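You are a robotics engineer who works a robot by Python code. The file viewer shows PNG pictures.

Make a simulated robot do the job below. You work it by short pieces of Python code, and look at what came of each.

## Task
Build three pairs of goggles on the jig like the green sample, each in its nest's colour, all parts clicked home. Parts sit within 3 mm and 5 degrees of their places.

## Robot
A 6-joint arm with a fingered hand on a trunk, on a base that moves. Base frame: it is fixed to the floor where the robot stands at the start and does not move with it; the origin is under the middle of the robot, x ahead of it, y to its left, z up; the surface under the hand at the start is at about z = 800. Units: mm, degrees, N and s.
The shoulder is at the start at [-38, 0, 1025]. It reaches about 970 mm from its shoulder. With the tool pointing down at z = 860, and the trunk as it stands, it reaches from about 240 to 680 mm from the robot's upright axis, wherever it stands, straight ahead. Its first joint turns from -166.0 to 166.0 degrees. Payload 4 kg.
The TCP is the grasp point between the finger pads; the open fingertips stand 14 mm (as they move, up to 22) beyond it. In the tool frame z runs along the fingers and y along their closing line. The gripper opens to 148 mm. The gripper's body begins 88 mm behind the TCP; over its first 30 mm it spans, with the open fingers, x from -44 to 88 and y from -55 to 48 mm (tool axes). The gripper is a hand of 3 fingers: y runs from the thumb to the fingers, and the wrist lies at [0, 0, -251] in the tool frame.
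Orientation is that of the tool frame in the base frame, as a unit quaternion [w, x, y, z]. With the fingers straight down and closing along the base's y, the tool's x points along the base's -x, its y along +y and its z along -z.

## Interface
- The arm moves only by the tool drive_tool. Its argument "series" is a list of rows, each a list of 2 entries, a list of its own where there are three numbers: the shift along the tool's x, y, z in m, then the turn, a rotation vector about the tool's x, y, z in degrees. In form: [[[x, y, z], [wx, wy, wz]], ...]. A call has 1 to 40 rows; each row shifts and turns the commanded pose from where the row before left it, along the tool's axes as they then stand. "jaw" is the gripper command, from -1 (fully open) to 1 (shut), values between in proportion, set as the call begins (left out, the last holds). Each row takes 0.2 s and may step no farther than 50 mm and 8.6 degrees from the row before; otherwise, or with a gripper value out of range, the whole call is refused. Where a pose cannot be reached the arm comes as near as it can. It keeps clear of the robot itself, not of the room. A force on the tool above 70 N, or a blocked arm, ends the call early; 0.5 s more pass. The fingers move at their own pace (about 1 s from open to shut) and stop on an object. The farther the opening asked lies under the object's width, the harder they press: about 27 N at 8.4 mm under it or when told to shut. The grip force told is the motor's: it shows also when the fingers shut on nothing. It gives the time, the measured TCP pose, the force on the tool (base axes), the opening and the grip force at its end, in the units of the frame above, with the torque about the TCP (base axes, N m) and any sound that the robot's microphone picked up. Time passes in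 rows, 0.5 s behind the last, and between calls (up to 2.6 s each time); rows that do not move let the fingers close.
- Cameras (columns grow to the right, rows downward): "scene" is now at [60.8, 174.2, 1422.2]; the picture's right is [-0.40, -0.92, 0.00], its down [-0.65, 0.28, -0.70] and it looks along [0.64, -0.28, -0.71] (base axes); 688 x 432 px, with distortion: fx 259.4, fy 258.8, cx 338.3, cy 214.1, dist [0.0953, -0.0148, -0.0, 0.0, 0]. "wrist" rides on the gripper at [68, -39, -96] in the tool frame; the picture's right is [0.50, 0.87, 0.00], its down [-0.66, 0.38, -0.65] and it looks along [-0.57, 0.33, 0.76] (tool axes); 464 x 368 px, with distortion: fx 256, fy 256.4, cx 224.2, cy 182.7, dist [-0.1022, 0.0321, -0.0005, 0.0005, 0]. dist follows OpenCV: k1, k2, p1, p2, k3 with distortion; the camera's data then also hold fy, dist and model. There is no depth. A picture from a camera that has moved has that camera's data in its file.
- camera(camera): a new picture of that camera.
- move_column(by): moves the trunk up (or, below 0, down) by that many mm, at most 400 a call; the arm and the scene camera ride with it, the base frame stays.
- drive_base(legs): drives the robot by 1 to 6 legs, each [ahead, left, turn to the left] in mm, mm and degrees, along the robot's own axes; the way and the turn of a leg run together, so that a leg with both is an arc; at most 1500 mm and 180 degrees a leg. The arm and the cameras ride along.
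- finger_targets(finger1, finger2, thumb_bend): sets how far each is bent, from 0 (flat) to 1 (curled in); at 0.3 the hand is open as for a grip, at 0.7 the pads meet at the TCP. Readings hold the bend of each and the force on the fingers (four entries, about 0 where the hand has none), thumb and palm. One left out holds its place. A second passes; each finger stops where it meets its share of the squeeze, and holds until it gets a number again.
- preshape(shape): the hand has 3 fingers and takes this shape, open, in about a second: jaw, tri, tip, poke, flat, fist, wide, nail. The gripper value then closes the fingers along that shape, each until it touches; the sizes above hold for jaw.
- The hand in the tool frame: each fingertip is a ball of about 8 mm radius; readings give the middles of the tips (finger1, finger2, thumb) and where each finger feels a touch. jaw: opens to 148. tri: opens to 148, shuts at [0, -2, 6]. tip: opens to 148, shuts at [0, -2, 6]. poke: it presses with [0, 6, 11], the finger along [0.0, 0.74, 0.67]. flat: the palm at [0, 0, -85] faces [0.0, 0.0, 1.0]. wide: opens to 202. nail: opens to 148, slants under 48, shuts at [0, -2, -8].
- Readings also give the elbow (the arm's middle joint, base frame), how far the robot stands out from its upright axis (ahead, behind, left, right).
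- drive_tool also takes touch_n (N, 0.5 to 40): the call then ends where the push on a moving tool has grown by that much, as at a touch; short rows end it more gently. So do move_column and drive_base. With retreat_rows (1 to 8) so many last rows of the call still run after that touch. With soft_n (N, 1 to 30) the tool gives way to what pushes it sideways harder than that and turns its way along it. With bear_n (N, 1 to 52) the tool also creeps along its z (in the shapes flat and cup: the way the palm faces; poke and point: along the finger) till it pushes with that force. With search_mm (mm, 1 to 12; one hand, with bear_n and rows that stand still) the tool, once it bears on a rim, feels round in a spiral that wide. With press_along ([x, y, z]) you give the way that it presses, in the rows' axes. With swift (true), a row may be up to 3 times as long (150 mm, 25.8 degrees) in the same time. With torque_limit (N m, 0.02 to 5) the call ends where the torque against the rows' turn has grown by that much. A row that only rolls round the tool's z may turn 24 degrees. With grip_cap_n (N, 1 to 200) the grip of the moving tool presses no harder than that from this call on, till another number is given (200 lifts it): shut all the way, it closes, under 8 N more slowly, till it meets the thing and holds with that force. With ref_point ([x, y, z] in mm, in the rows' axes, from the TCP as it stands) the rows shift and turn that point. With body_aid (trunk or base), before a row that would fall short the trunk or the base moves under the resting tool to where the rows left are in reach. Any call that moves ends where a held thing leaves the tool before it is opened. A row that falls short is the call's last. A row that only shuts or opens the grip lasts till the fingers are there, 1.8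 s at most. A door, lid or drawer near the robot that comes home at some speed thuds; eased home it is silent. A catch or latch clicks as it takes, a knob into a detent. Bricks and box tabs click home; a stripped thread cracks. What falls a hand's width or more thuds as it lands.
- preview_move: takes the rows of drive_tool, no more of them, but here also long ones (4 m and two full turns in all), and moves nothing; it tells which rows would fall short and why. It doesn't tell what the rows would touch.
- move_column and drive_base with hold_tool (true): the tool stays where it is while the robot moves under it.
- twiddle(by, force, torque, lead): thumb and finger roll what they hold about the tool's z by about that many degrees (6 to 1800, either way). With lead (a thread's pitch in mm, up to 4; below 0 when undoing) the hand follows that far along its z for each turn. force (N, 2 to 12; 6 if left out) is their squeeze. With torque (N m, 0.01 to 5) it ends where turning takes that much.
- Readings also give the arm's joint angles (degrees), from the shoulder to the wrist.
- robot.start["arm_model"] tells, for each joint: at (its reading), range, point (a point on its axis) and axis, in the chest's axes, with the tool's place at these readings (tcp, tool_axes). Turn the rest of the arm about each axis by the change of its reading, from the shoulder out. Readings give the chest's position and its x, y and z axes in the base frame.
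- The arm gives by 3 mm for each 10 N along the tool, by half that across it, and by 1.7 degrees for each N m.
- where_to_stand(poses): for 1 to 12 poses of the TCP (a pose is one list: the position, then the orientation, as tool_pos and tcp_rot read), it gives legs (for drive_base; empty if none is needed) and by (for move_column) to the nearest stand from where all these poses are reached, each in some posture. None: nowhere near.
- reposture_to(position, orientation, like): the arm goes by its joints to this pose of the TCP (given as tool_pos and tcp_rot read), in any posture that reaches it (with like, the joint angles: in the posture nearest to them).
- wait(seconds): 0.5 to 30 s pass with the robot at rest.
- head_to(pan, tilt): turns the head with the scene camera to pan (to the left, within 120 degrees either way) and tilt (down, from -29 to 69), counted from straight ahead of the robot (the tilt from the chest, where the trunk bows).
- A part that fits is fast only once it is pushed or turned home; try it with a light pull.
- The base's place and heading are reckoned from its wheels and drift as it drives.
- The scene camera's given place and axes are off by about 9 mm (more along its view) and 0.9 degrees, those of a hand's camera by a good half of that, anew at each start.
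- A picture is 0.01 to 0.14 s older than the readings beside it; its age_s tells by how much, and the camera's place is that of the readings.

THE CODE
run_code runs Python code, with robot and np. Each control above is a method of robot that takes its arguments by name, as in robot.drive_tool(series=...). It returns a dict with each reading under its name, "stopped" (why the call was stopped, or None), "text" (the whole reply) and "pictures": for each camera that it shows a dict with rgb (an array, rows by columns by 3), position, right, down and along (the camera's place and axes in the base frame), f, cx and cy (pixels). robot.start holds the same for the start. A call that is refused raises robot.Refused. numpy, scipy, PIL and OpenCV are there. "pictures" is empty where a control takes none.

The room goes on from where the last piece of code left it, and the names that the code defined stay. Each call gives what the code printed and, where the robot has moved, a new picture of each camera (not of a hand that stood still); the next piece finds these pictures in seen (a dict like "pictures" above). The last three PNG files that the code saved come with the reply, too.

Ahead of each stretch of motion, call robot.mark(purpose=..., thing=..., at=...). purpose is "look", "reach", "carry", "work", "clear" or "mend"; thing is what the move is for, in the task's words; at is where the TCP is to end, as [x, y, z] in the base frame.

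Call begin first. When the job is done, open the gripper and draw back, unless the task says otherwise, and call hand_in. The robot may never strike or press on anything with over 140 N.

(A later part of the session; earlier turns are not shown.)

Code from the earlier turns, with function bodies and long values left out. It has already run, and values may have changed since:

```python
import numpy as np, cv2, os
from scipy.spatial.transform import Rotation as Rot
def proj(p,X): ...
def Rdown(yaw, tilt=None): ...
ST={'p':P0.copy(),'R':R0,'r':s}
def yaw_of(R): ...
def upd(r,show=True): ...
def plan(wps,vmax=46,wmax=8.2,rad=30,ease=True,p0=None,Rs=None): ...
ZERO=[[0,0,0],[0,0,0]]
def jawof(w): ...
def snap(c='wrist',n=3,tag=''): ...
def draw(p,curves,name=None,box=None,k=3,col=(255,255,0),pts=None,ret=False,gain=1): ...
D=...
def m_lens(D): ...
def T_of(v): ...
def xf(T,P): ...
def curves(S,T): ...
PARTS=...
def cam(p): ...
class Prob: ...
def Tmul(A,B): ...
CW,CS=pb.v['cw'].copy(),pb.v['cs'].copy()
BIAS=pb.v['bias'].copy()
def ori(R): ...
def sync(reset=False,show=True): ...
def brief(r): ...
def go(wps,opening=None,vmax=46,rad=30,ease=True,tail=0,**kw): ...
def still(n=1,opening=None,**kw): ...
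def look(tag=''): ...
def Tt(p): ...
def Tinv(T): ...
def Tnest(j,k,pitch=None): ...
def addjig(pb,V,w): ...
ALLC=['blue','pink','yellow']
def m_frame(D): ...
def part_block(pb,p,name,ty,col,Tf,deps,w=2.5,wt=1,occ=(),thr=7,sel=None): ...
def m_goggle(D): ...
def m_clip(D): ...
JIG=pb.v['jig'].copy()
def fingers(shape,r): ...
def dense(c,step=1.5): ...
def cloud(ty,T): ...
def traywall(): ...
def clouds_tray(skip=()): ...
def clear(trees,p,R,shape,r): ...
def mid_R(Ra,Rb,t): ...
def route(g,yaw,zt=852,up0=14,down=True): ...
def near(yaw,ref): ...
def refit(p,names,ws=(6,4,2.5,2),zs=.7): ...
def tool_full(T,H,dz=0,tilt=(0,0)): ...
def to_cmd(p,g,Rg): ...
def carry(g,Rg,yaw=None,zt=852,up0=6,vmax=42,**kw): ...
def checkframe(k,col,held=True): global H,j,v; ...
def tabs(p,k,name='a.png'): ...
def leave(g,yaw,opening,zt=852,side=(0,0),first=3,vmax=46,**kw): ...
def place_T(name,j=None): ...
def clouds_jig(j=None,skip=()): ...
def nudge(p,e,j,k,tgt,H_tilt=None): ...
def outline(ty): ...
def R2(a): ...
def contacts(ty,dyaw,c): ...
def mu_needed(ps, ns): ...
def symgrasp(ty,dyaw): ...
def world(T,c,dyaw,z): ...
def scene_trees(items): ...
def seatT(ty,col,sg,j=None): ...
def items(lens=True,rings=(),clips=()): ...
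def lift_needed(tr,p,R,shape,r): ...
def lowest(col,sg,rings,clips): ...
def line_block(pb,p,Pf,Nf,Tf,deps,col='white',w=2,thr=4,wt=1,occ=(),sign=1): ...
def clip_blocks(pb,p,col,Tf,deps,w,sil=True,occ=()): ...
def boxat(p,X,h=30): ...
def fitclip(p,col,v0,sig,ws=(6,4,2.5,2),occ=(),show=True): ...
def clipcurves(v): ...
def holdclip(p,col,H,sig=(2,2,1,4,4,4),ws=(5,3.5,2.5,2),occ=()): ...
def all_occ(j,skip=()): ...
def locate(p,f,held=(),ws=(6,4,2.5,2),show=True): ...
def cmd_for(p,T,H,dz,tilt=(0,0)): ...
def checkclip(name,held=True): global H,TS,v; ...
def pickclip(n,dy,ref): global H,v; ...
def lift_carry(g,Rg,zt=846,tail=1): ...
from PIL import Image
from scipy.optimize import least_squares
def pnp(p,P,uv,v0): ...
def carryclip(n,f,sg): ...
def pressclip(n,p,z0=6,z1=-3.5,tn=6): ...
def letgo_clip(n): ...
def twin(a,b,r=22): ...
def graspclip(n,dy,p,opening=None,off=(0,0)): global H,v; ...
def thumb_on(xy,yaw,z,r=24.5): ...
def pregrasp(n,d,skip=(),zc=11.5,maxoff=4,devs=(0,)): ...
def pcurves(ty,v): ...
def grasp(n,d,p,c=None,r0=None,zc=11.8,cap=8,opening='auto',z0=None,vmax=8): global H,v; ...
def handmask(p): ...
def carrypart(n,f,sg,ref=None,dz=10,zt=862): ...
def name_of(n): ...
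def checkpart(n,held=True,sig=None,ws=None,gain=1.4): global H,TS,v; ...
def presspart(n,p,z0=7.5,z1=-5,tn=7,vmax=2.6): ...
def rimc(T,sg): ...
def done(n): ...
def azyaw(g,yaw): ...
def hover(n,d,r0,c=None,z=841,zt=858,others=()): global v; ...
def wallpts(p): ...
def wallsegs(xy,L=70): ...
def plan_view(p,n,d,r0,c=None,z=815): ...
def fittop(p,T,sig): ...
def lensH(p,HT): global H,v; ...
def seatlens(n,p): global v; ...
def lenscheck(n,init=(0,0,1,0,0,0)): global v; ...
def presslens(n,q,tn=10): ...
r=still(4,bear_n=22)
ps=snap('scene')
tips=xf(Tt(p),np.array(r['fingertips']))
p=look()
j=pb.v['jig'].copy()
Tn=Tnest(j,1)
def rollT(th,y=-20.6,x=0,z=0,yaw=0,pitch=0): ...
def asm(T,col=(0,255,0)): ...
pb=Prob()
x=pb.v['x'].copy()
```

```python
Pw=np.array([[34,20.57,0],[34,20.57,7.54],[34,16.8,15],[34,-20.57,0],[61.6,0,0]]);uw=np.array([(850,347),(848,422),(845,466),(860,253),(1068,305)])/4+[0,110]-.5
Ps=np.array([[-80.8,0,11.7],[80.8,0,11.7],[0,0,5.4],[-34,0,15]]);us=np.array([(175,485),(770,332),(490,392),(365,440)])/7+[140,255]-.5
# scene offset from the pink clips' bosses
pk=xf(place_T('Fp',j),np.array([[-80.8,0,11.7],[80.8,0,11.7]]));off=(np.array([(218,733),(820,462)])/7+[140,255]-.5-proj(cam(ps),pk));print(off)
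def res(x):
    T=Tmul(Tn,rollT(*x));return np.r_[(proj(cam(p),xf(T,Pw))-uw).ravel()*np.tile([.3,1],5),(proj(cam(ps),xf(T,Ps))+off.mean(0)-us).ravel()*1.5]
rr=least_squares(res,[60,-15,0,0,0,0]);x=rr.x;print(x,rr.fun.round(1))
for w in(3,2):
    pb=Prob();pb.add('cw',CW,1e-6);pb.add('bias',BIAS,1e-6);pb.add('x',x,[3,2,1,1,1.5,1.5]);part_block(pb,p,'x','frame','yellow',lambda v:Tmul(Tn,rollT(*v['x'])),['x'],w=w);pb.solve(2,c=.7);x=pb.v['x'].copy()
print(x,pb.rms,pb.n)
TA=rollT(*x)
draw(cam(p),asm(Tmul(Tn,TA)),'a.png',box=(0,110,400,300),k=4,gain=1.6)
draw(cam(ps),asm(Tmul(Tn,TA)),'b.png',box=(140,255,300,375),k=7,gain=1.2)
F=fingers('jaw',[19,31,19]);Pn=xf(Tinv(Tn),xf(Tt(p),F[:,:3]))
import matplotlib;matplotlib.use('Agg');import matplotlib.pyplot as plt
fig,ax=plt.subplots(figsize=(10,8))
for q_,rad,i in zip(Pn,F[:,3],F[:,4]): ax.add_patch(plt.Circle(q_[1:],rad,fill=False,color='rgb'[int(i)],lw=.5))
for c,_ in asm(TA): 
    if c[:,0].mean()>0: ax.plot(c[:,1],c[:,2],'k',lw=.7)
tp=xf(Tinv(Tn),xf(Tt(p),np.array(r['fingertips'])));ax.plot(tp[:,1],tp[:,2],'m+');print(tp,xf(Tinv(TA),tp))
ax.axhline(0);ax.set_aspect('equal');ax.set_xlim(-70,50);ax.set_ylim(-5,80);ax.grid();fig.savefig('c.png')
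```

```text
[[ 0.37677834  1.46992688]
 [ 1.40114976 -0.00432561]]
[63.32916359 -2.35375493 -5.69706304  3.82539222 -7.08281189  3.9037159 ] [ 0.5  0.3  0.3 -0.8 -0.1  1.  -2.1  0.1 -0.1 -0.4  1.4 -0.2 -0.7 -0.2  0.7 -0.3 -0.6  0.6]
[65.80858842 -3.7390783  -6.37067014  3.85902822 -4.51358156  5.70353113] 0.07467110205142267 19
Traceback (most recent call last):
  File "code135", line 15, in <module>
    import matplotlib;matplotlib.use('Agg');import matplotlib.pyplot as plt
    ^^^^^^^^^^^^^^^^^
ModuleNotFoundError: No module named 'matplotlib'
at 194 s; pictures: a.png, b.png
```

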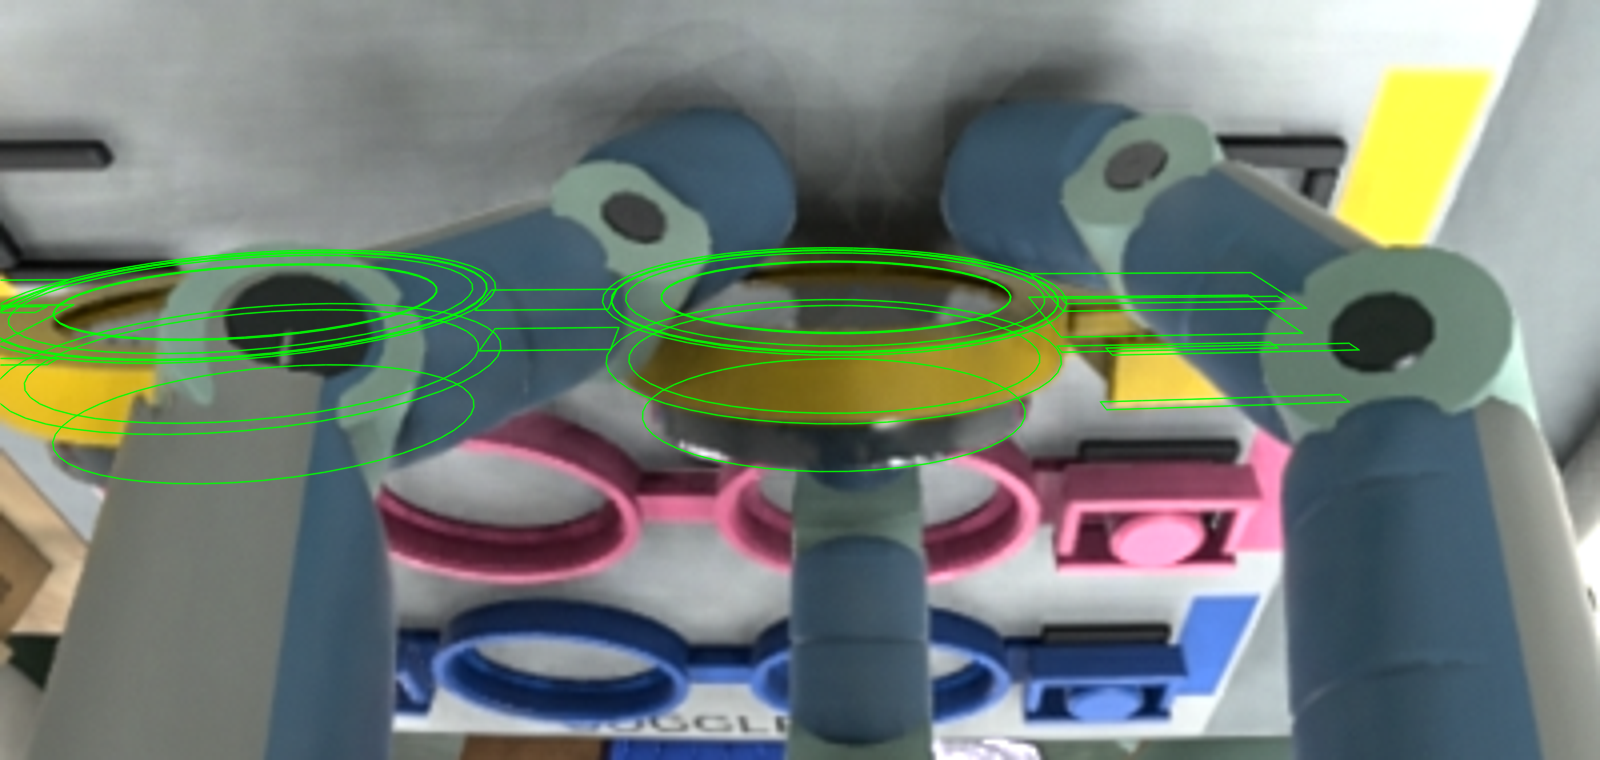

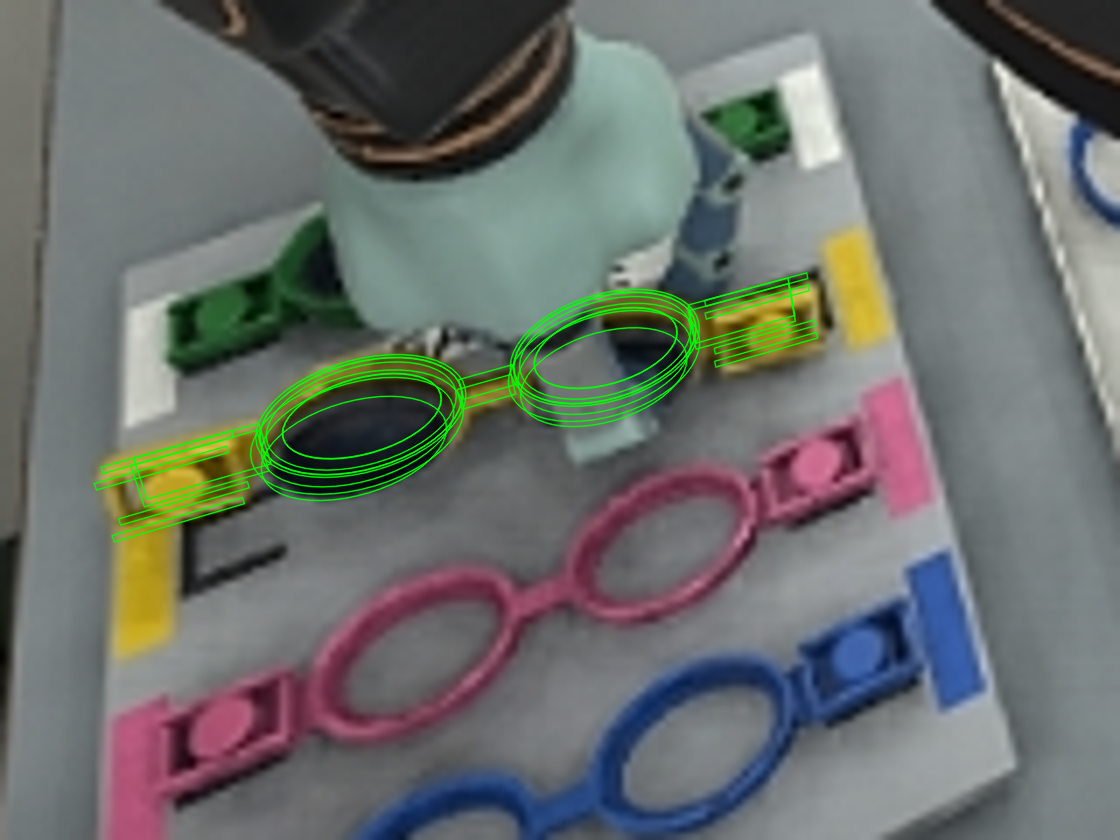

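```python
robot.mark(purpose='mend',thing='yellow frame',at=[525,242,840])
c0=ST['c'].copy();Rk=Rdown(yaw_of(ST['cR']));print(ori(ST['cR']),c0)
rows=[ZERO]+plan([(c0+[2,0,8],Rk)],vmax=3,ease=False,p0=c0,Rs=ST['cR'])
r=robot.drive_tool(series=rows,jaw=jawof(54),grip_cap_n=200);upd(r,False);brief(r);ST['c'],ST['cR']=c0+[2,0,8],Rk;sync(bool(r['stopped']))
p=look();print(xf(Tinv(Tn),xf(Tt(p),np.array(r['fingertips']))))
draw(cam(p),[],'a.png',box=(0,90,400,300),k=4,gain=1.6)
```

```text
[151.63  -1.02  -0.03] [506.12866722 241.83053536 833.01415964]
t 196.2 F [0.5, 0.3, 0.7] T [0.02, 0.0, 0.02] open 54.8 grip 0.1 ff [0.1, 0.1, 0.0] stop None 
   at [510.2 240.8 835.3] [151.44   1.1    0.17] off cmd [ 2.1 -1.  -5.7] [-0.19  1.1   0.17]
[[ 66.43025505  21.0070728   18.27523414]
 [ 35.7725584  -33.43953755  16.85317304]
 [  4.72455627  20.35526094  17.92612223]]
at 196 s; pictures: scene, wrist, a.png
```

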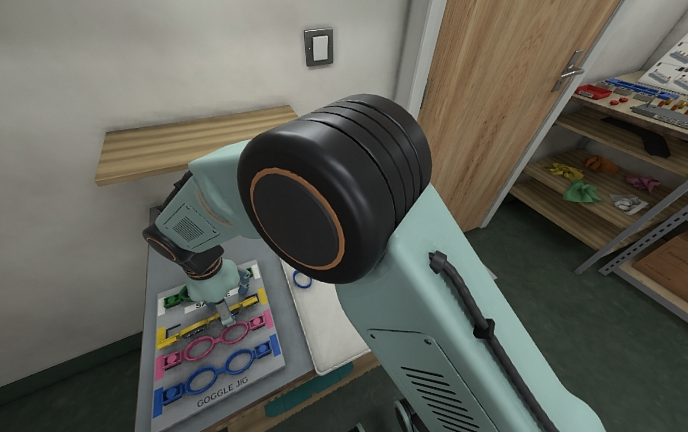

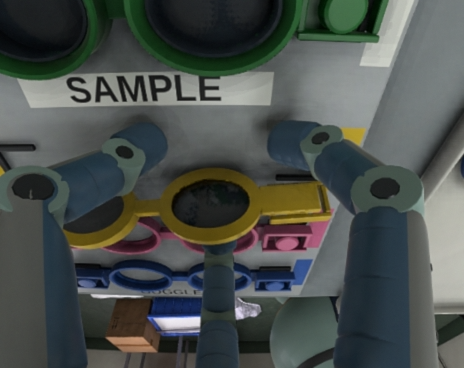

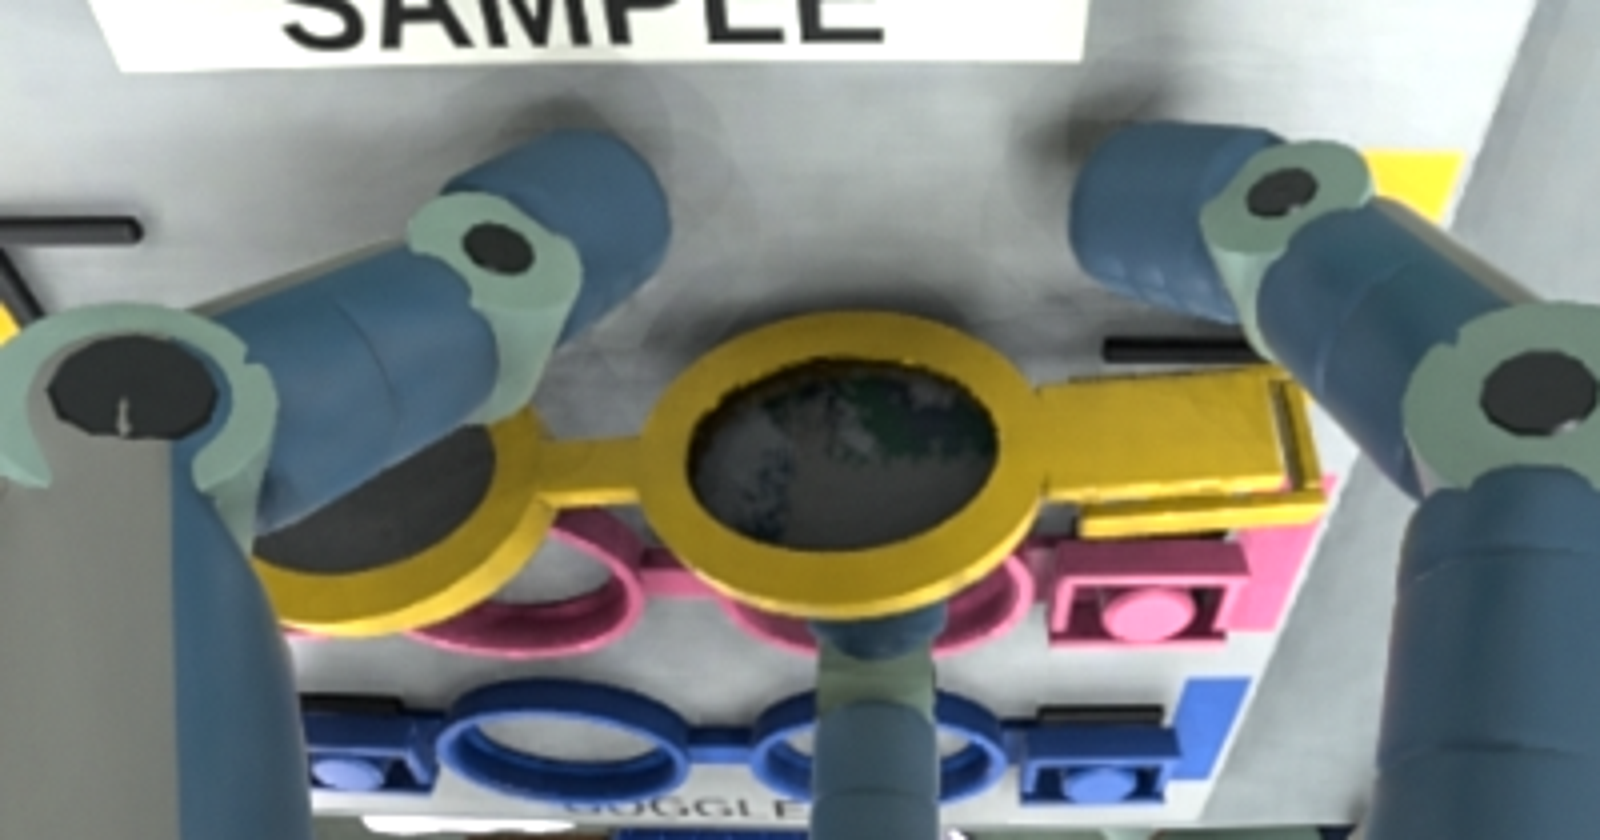

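```python
ps=snap('scene')
def jigfit(p,skip=('Fy','L1','L2','Cy1','Cy2'),occ=()):
    pb=Prob();pb.add('cw',CW,1e-6);pb.add('bias',BIAS,1e-6);pb.add('jig',np.r_[JIG[:4],0,0],[3,3,2,.5,.1,.1])
    for w in(6,4,2.5,2):
        pb.bl=[];p['occ']=list(occ)+all_occ(pb.v['jig'],skip)
        for n in('Fp','Fb'): part_block(pb,p,n,'frame',PARTS[n][1],lambda v,n=n:place_T(n,v['jig']),['jig'],w=w,occ=list(occ)+all_occ(pb.v['jig'],list(skip)+['Fp','Fb']))
        addjig(pb,[(p,ALLC,ALLC)],w);pb.solve(2,c=max(.5,w/3.5))
    print('   jig',pb.v['jig'].round(2),round(pb.rms,2),pb.n);return pb.v['jig'].copy()
j=jigfit(p);Tn=Tnest(j,1)
Pw=np.array([[34,20.57,0],[34,-20.57,0],[61.6,0,0],[6.4,0,0],[90.5,7.6,0],[90.5,-7.6,0],[-34,20.57,0]]);uw=np.array([(835,612),(850,311),(1040,440),(642,462),(1282,475),(1268,370),(310,628)])/4+[0,90]-.5
W_=np.array([[.2,1],[.2,1],[1,.5],[1,.5],[1,1],[1,1],[.1,1]]).ravel()
rr=least_squares(lambda x:np.r_[(proj(cam(p),xf(Tmul(Tn,rollT(*x)),Pw))-uw).ravel()*W_,(x[3]-3)*.3,x[5]*.5],[110,-15,-5,3,0,0]);x=rr.x;print(x,rr.fun.round(1))
def asmfit(p,x,sig=(3,2,1,1,1.5,.7),ws=(3,2,2)):
    for w in ws:
        pb=Prob();pb.add('cw',CW,1e-6);pb.add('bias',BIAS,1e-6);pb.add('x',x,sig);T=Tmul(Tn,rollT(*x))
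        oc=[(m_lens(D),Tmul(T,T_of([sg*34,0,1.8,0]))) for sg in(-1,1)] if x[0]<60 else []
        part_block(pb,p,'x','frame','yellow',lambda v:Tmul(Tn,rollT(*v['x'])),['x'],w=w,occ=oc);pb.solve(2,c=.7);x=pb.v['x'].copy()
    print('   roll, y, x, z, yaw, pitch',x.round(1),round(pb.rms,2),pb.n);return x
x=asmfit(p,x);TA=rollT(*x)
draw(cam(p),asm(Tmul(Tn,TA)),'a.png',box=(0,90,400,300),k=4,gain=1.6)
draw(cam(ps),asm(Tmul(Tn,TA)),'b.png',box=(140,255,300,375),k=7,gain=1.2)
def side(TAs,hands,name='c.png'):
    k=8;im=np.full((80*k,140*k,3),255,np.uint8);px=lambda q:(int((q[1]+75)*k),int((72-q[2])*k))
    for y in range(-70,70,10): cv2.line(im,px([0,y,-5]),px([0,y,72]),(225,225,225));cv2.putText(im,str(y),px([0,y,-6]),0,.4,(0,0,0))
    for z in range(0,70,10): cv2.line(im,px([0,-75,z]),px([0,65,z]),(225,225,225) if z else (0,0,0))
    for Pn,F in hands:
        for q_,rad,i in zip(Pn,F[:,3],F[:,4]): cv2.circle(im,px(q_),int((rad-.7)*k),[(255,150,150),(0,0,255),(150,255,150)][int(i)],1)
    for T in TAs:
        for c,_ in asm(T):
            if 5<c[:,0].mean()<62: cv2.polylines(im,[np.array([px(q_) for q_ in c])],False,(0,0,0),1)
    cv2.rectangle(im,px([0,-59.8-20.6,0]),px([0,-59.8+20.6,7.5]),(255,0,255));cv2.rectangle(im,px([0,53,0]),px([0,97,20.6]),(0,160,0))
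    Image.fromarray(im).save(name)
F=fingers('jaw',35.5);side([TA],[(xf(Tinv(Tn),xf(Tt(p),F[:,:3])),F)])
```

```text
jig [446.09 273.76 812.23 -88.9   -0.33   0.26] 0.5 309
[118.07979364  -7.33894332  -4.64139606   1.26294276   7.94985675  -2.29656741] [ 0.2 -0.6 -0.7  0.3  1.7 -0.2 -0.8  0.5  0.1  1.  -1.1 -0.9  1.1  0.  -0.5 -1.1]
   roll, y, x, z, yaw, pitch [112.4  -6.5  -4.5   2.2   5.5  -0.5] 0.3 216
at 196 s; pictures: a.png, b.png, c.png
```

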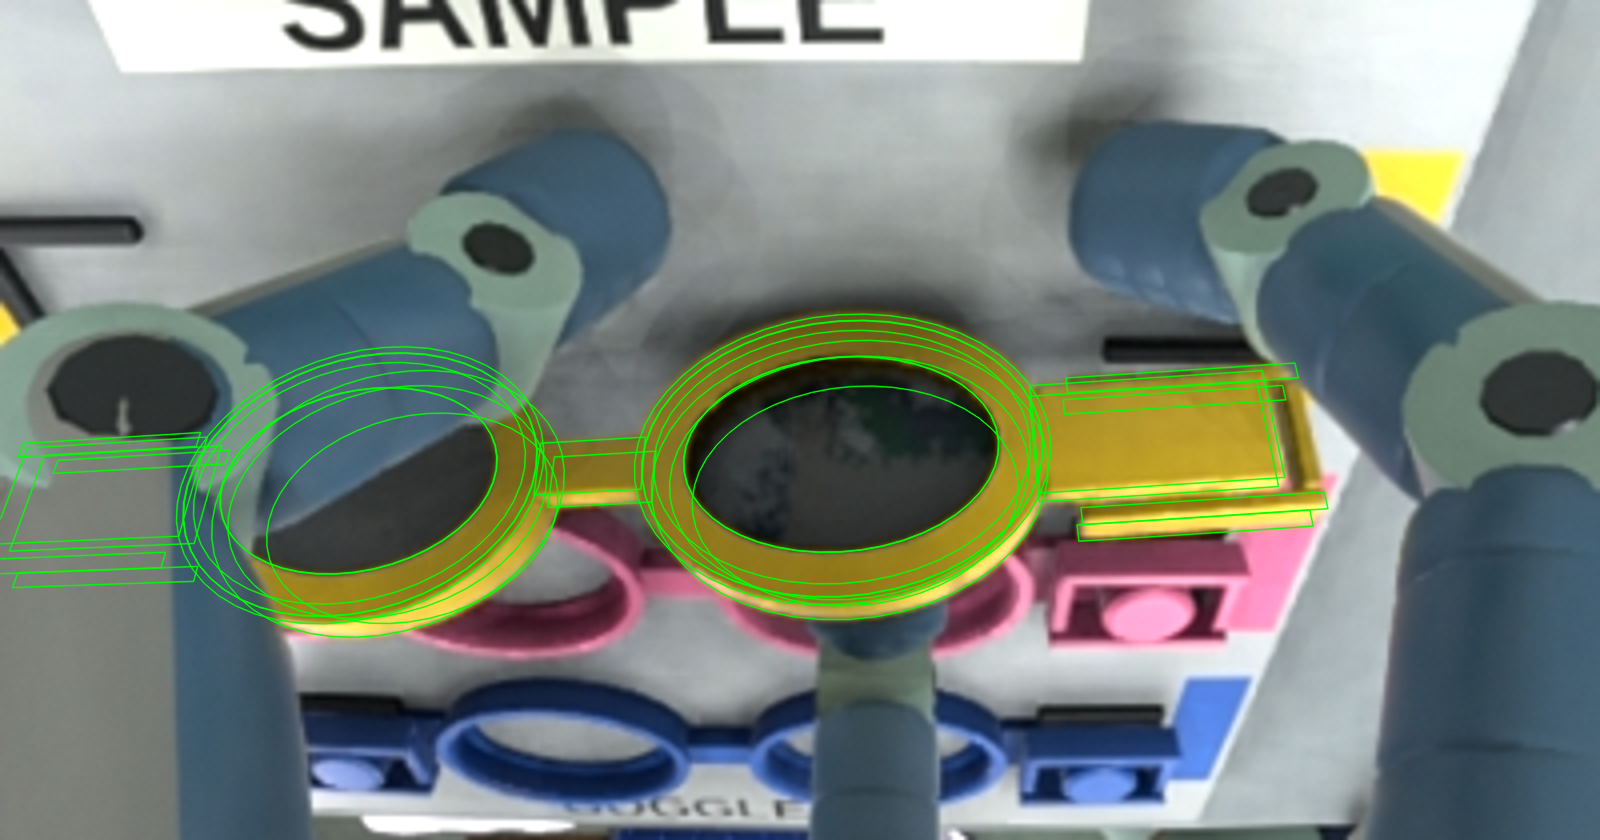

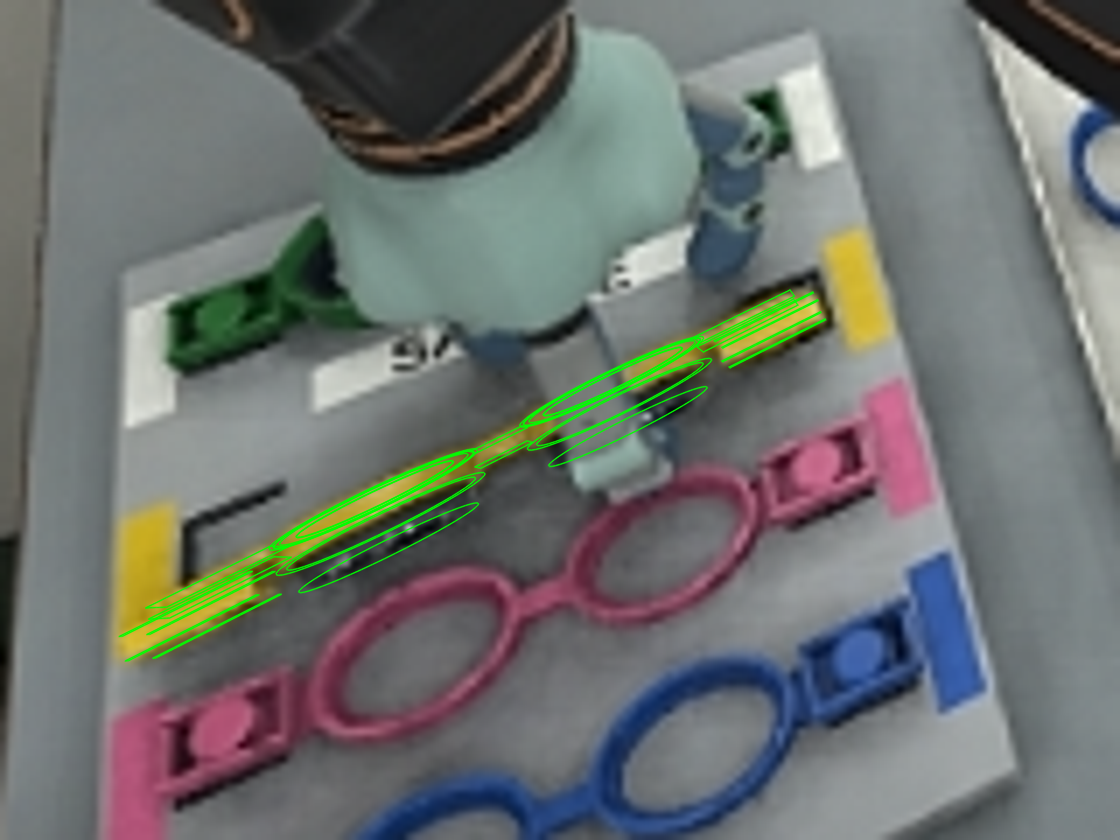

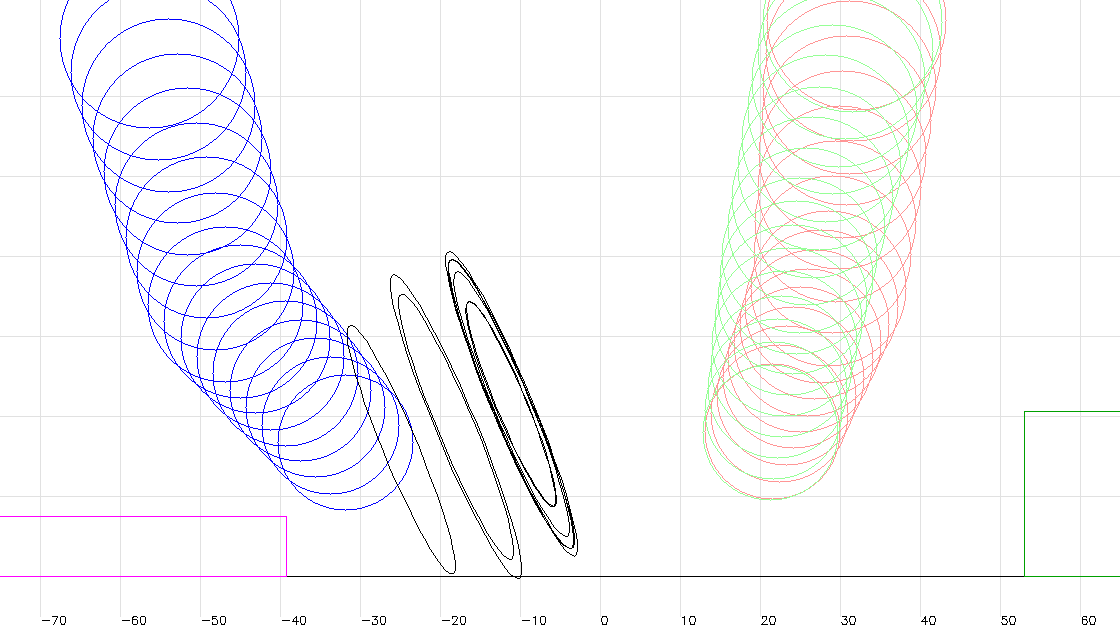

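```python
robot.mark(purpose='mend',thing='yellow frame',at=[534,241,854])
c0=ST['c'].copy();ey=Tn[1][:,1]
r=go([(c0+ey*11+[0,0,11],ST['cR']),(c0+ey*20+[0,0,17.5],ST['cR']),(c0+ey*25+[0,0,19],ST['cR'])],vmax=3.5,rad=3,ease=False)
p=look();print(r.get('heard'))
draw(cam(p),[],'a.png',box=(0,60,460,300),k=3,gain=1.6)
```

```text
t 198.7 F [-0.1, -0.1, -0.1] T [-0.01, 0.01, 0.0] open 54.8 grip 0.0 ff [0.1, 0.0, 0.1] stop None 
   at [535.3 242.1 854.7] [151.42   0.98   0.12] off cmd [ 2.1 -0.2 -5.2] [-0.21  0.98  0.12]
None
at 199 s; pictures: scene, wrist, a.png
```

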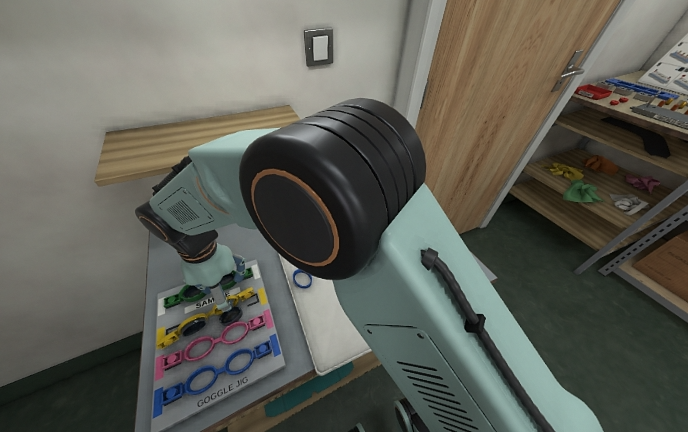

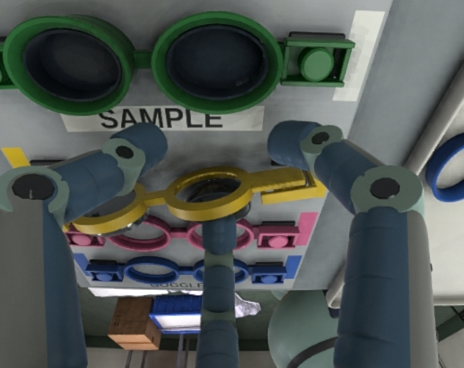

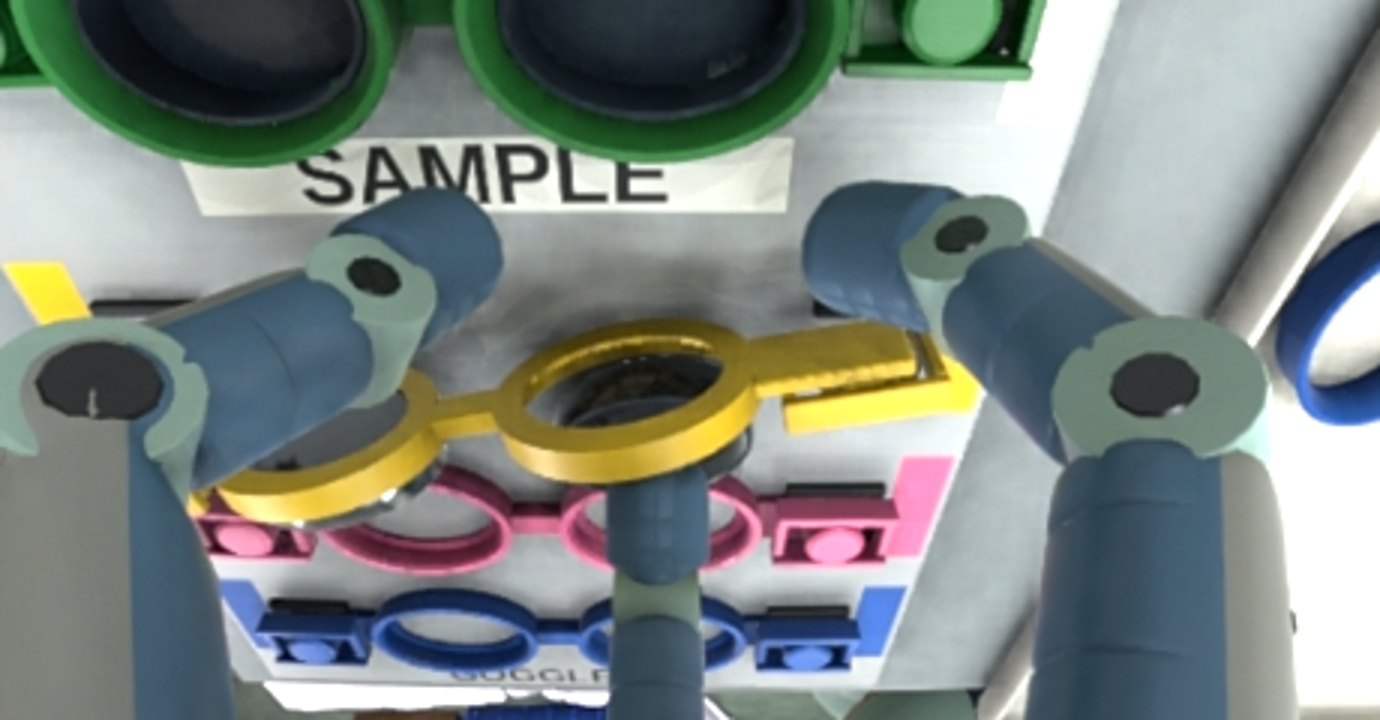

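```python
ps=snap('scene');j=jigfit(p);Tn=Tnest(j,1)
Pw=np.array([[34,20.57,0],[34,-20.57,0],[61.6,0,0],[6.4,0,0],[90.5,7.6,0],[-34,20.57,0]]);uw=np.array([(620,450),(650,320),(757,365),(497,400),(915,360),(295,493)])/3+[0,60]-.5
W_=np.array([[.2,1],[.2,1],[1,.5],[1,.5],[1,1],[.1,1]]).ravel()
rr=least_squares(lambda x:np.r_[(proj(cam(p),xf(Tmul(Tn,rollT(*x)),Pw))-uw).ravel()*W_,(x[3])*.5,x[5]*.5],[90,0,-5,0,10,0]);x=rr.x;print(x,rr.fun.round(1))
x=asmfit(p,x,ws=(4,3,2,2));TA=rollT(*x)
draw(cam(p),[],'a.png',box=(140,140,300,270),k=7,gain=1.8)
draw(cam(ps),[],'b.png',box=(150,265,290,365),k=8,gain=1.3)
F=fingers('jaw',35.5);side([TA],[(xf(Tinv(Tn),xf(Tt(p),F[:,:3])),F)])
```

```text
jig [445.91 273.8  811.62 -88.97  -0.24   0.16] 0.51 451
[87.89161193 -1.46627867 -6.04754333 -1.39806799 11.91291593 -0.55702324] [-0.2  0.1 -1.3  0.4  0.7 -1.  -0.3 -0.3 -0.1  0.2 -0.2  0.2 -0.7 -0.3]
   roll, y, x, z, yaw, pitch [87.  -0.5 -6.3  0.4 12.3 -0.8] 0.42 168
at 199 s; pictures: a.png, b.png, c.png
```

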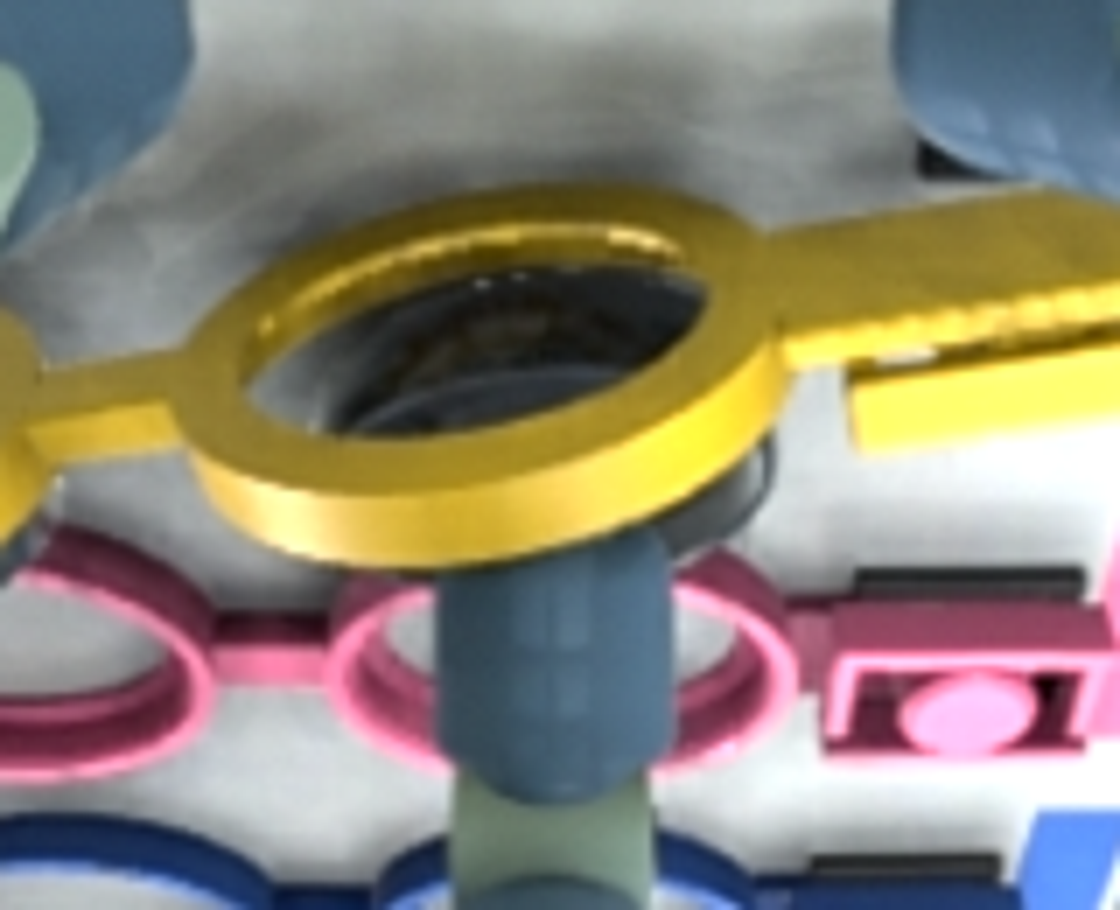

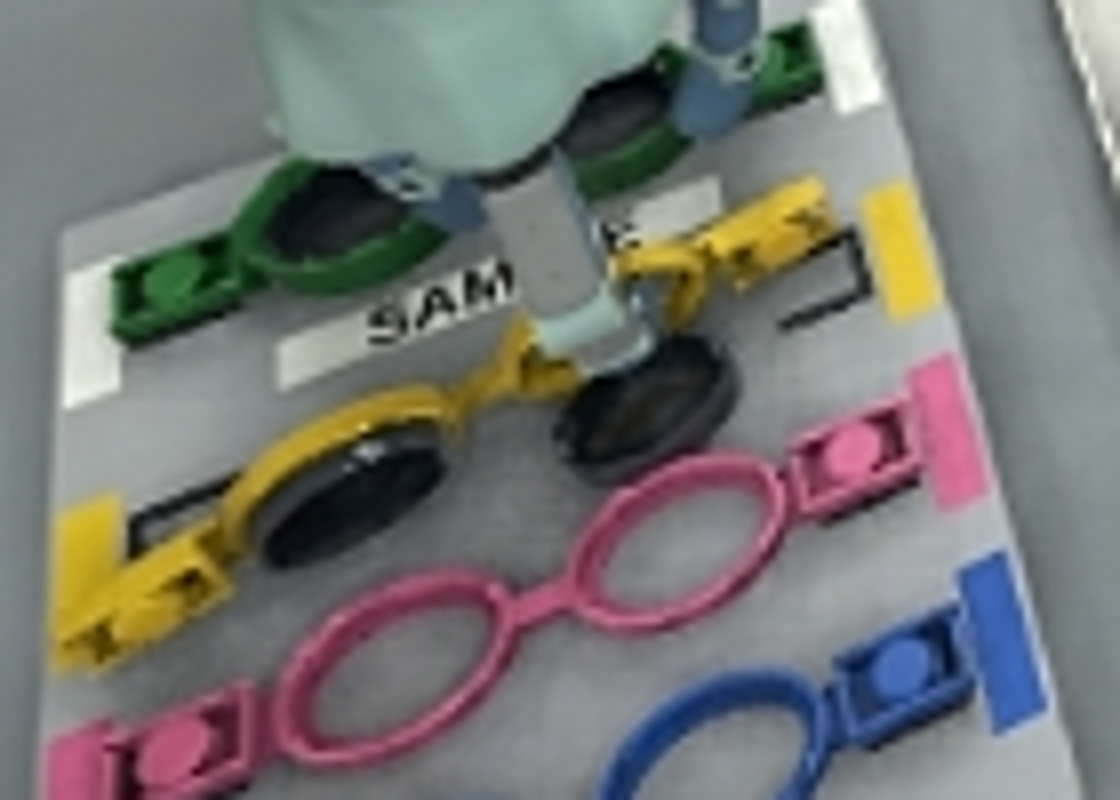

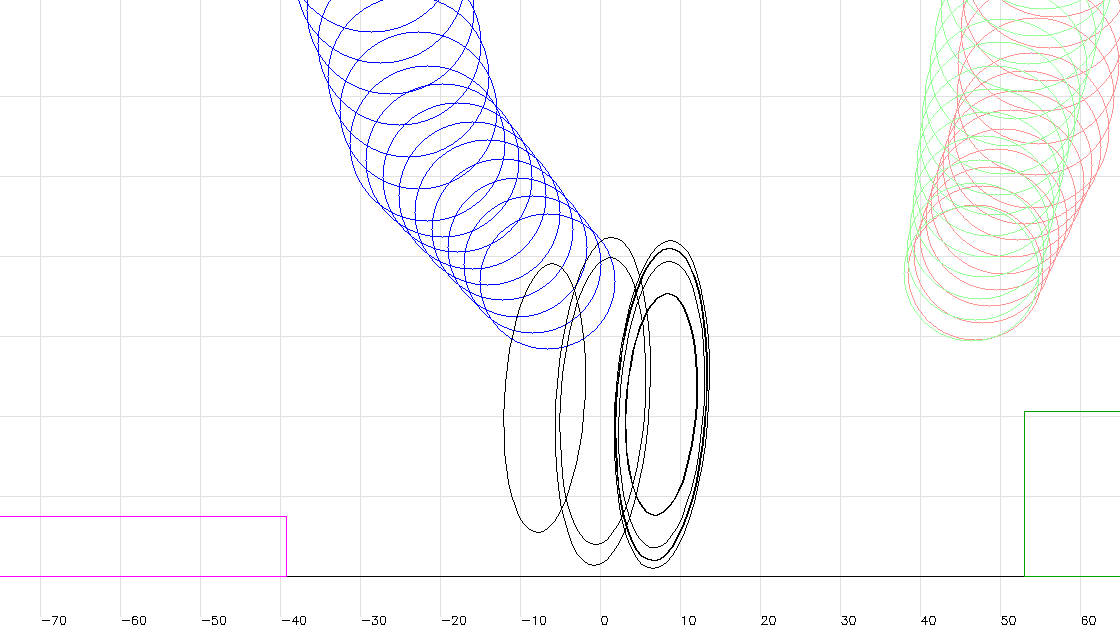

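```python
def nest_cmd(p,Tn,tip_tool,xyz):
    "command that puts the given fingertip at xyz (nest frame)"
    now=xf(Tt(p),np.array([tip_tool]))[0];return ST['c']+(xf(Tn,np.array([xyz]))[0]-now)
tp=np.array(ST['r']['fingertips'][1]);n0=xf(Tinv(Tn),xf(Tt(p),tp[None]))[0];print(n0)
E=xf(TA,np.array([[-34,16.8,15.]]))[0];print(E)
pts=[n0+[0,-7,4],n0+[-10,-18,18],[E[0]+8,E[1]-13,55],[E[0]+2,E[1]-12,36]]
W=[(nest_cmd(p,Tn,tp,q_),ST['cR']) for q_ in pts]
W2=[(nest_cmd(p,Tn,tp,q_),ST['cR']) for q_ in([E[0]+1,E[1]-8,36],[E[0]-2.5,E[1]+11,41])]
robot.mark(purpose='mend',thing='yellow frame',at=list(W2[-1][0]))
r=go(W,vmax=22,rad=8)
p=look();print(xf(Tinv(Tn),xf(Tt(p),np.array(r['fingertips']))))
draw(cam(p),asm(Tmul(Tn,TA)),'a.png',box=(0,60,460,300),k=3,gain=1.6)
```

```text
[33.99899937 -7.50247267 36.94362894]
[-37.23967958 -20.56760452  38.03372186]
t 200.6 F [-0.1, 0.2, -0.8] T [0.01, 0.02, 0.0] open 54.8 grip 0.1 ff [0.1, 0.1, 0.0] stop None 
   at [510.6 310.9 853.9] [151.51   1.02   0.16] off cmd [ 3.8 -0.2 -5.3] [-0.12  1.02  0.16]
[[ -4.66715798  23.64676921  36.97594639]
 [-35.20470761 -30.87463024  35.86911977]
 [-66.37173235  22.85505516  36.73368655]]
at 201 s; pictures: scene, wrist, a.png
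```

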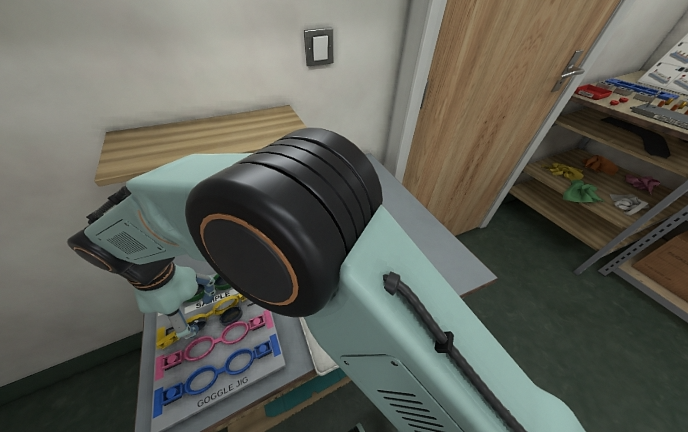

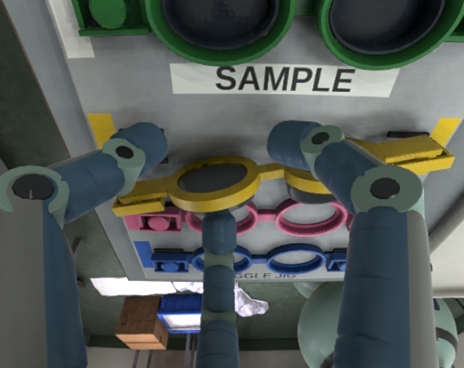

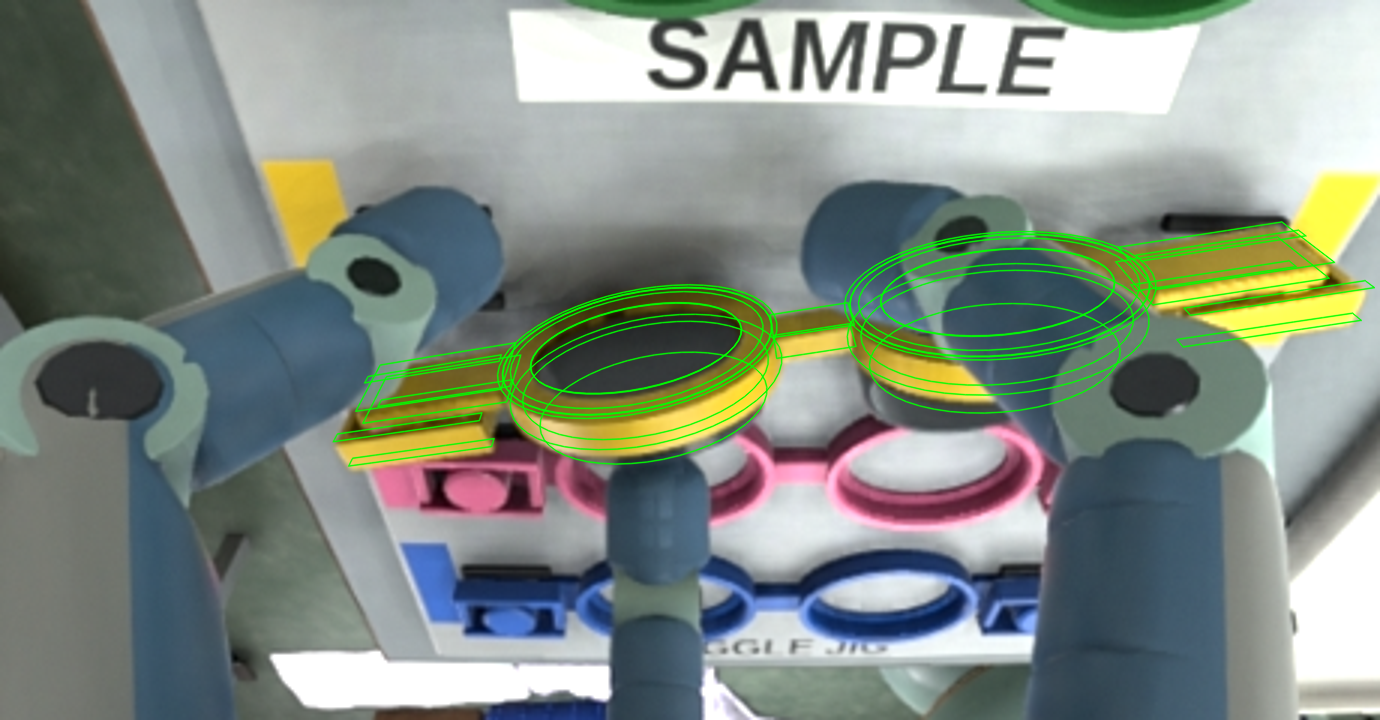

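```python
r=go(W2,vmax=3.5,rad=2,ease=False,tail=1)
p=look();ps=snap('scene');print(r.get('heard'))
draw(cam(p),[],'a.png',box=(0,60,460,300),k=3,gain=1.6)
draw(cam(ps),[],'b.png',box=(150,265,290,365),k=8,gain=1.3)
```

```text
t 202.3 F [-0.3, -0.3, 0.6] T [-0.04, -0.01, -0.01] open 54.8 grip 0.1 ff [0.0, 0.0, 0.0] stop None 
   at [532.6 315.6 858.5] [151.46   1.01   0.11] off cmd [ 2.9 -0.4 -5.6] [-0.17  1.01  0.11]
None
at 202 s; pictures: scene, wrist, a.png, b.png
```

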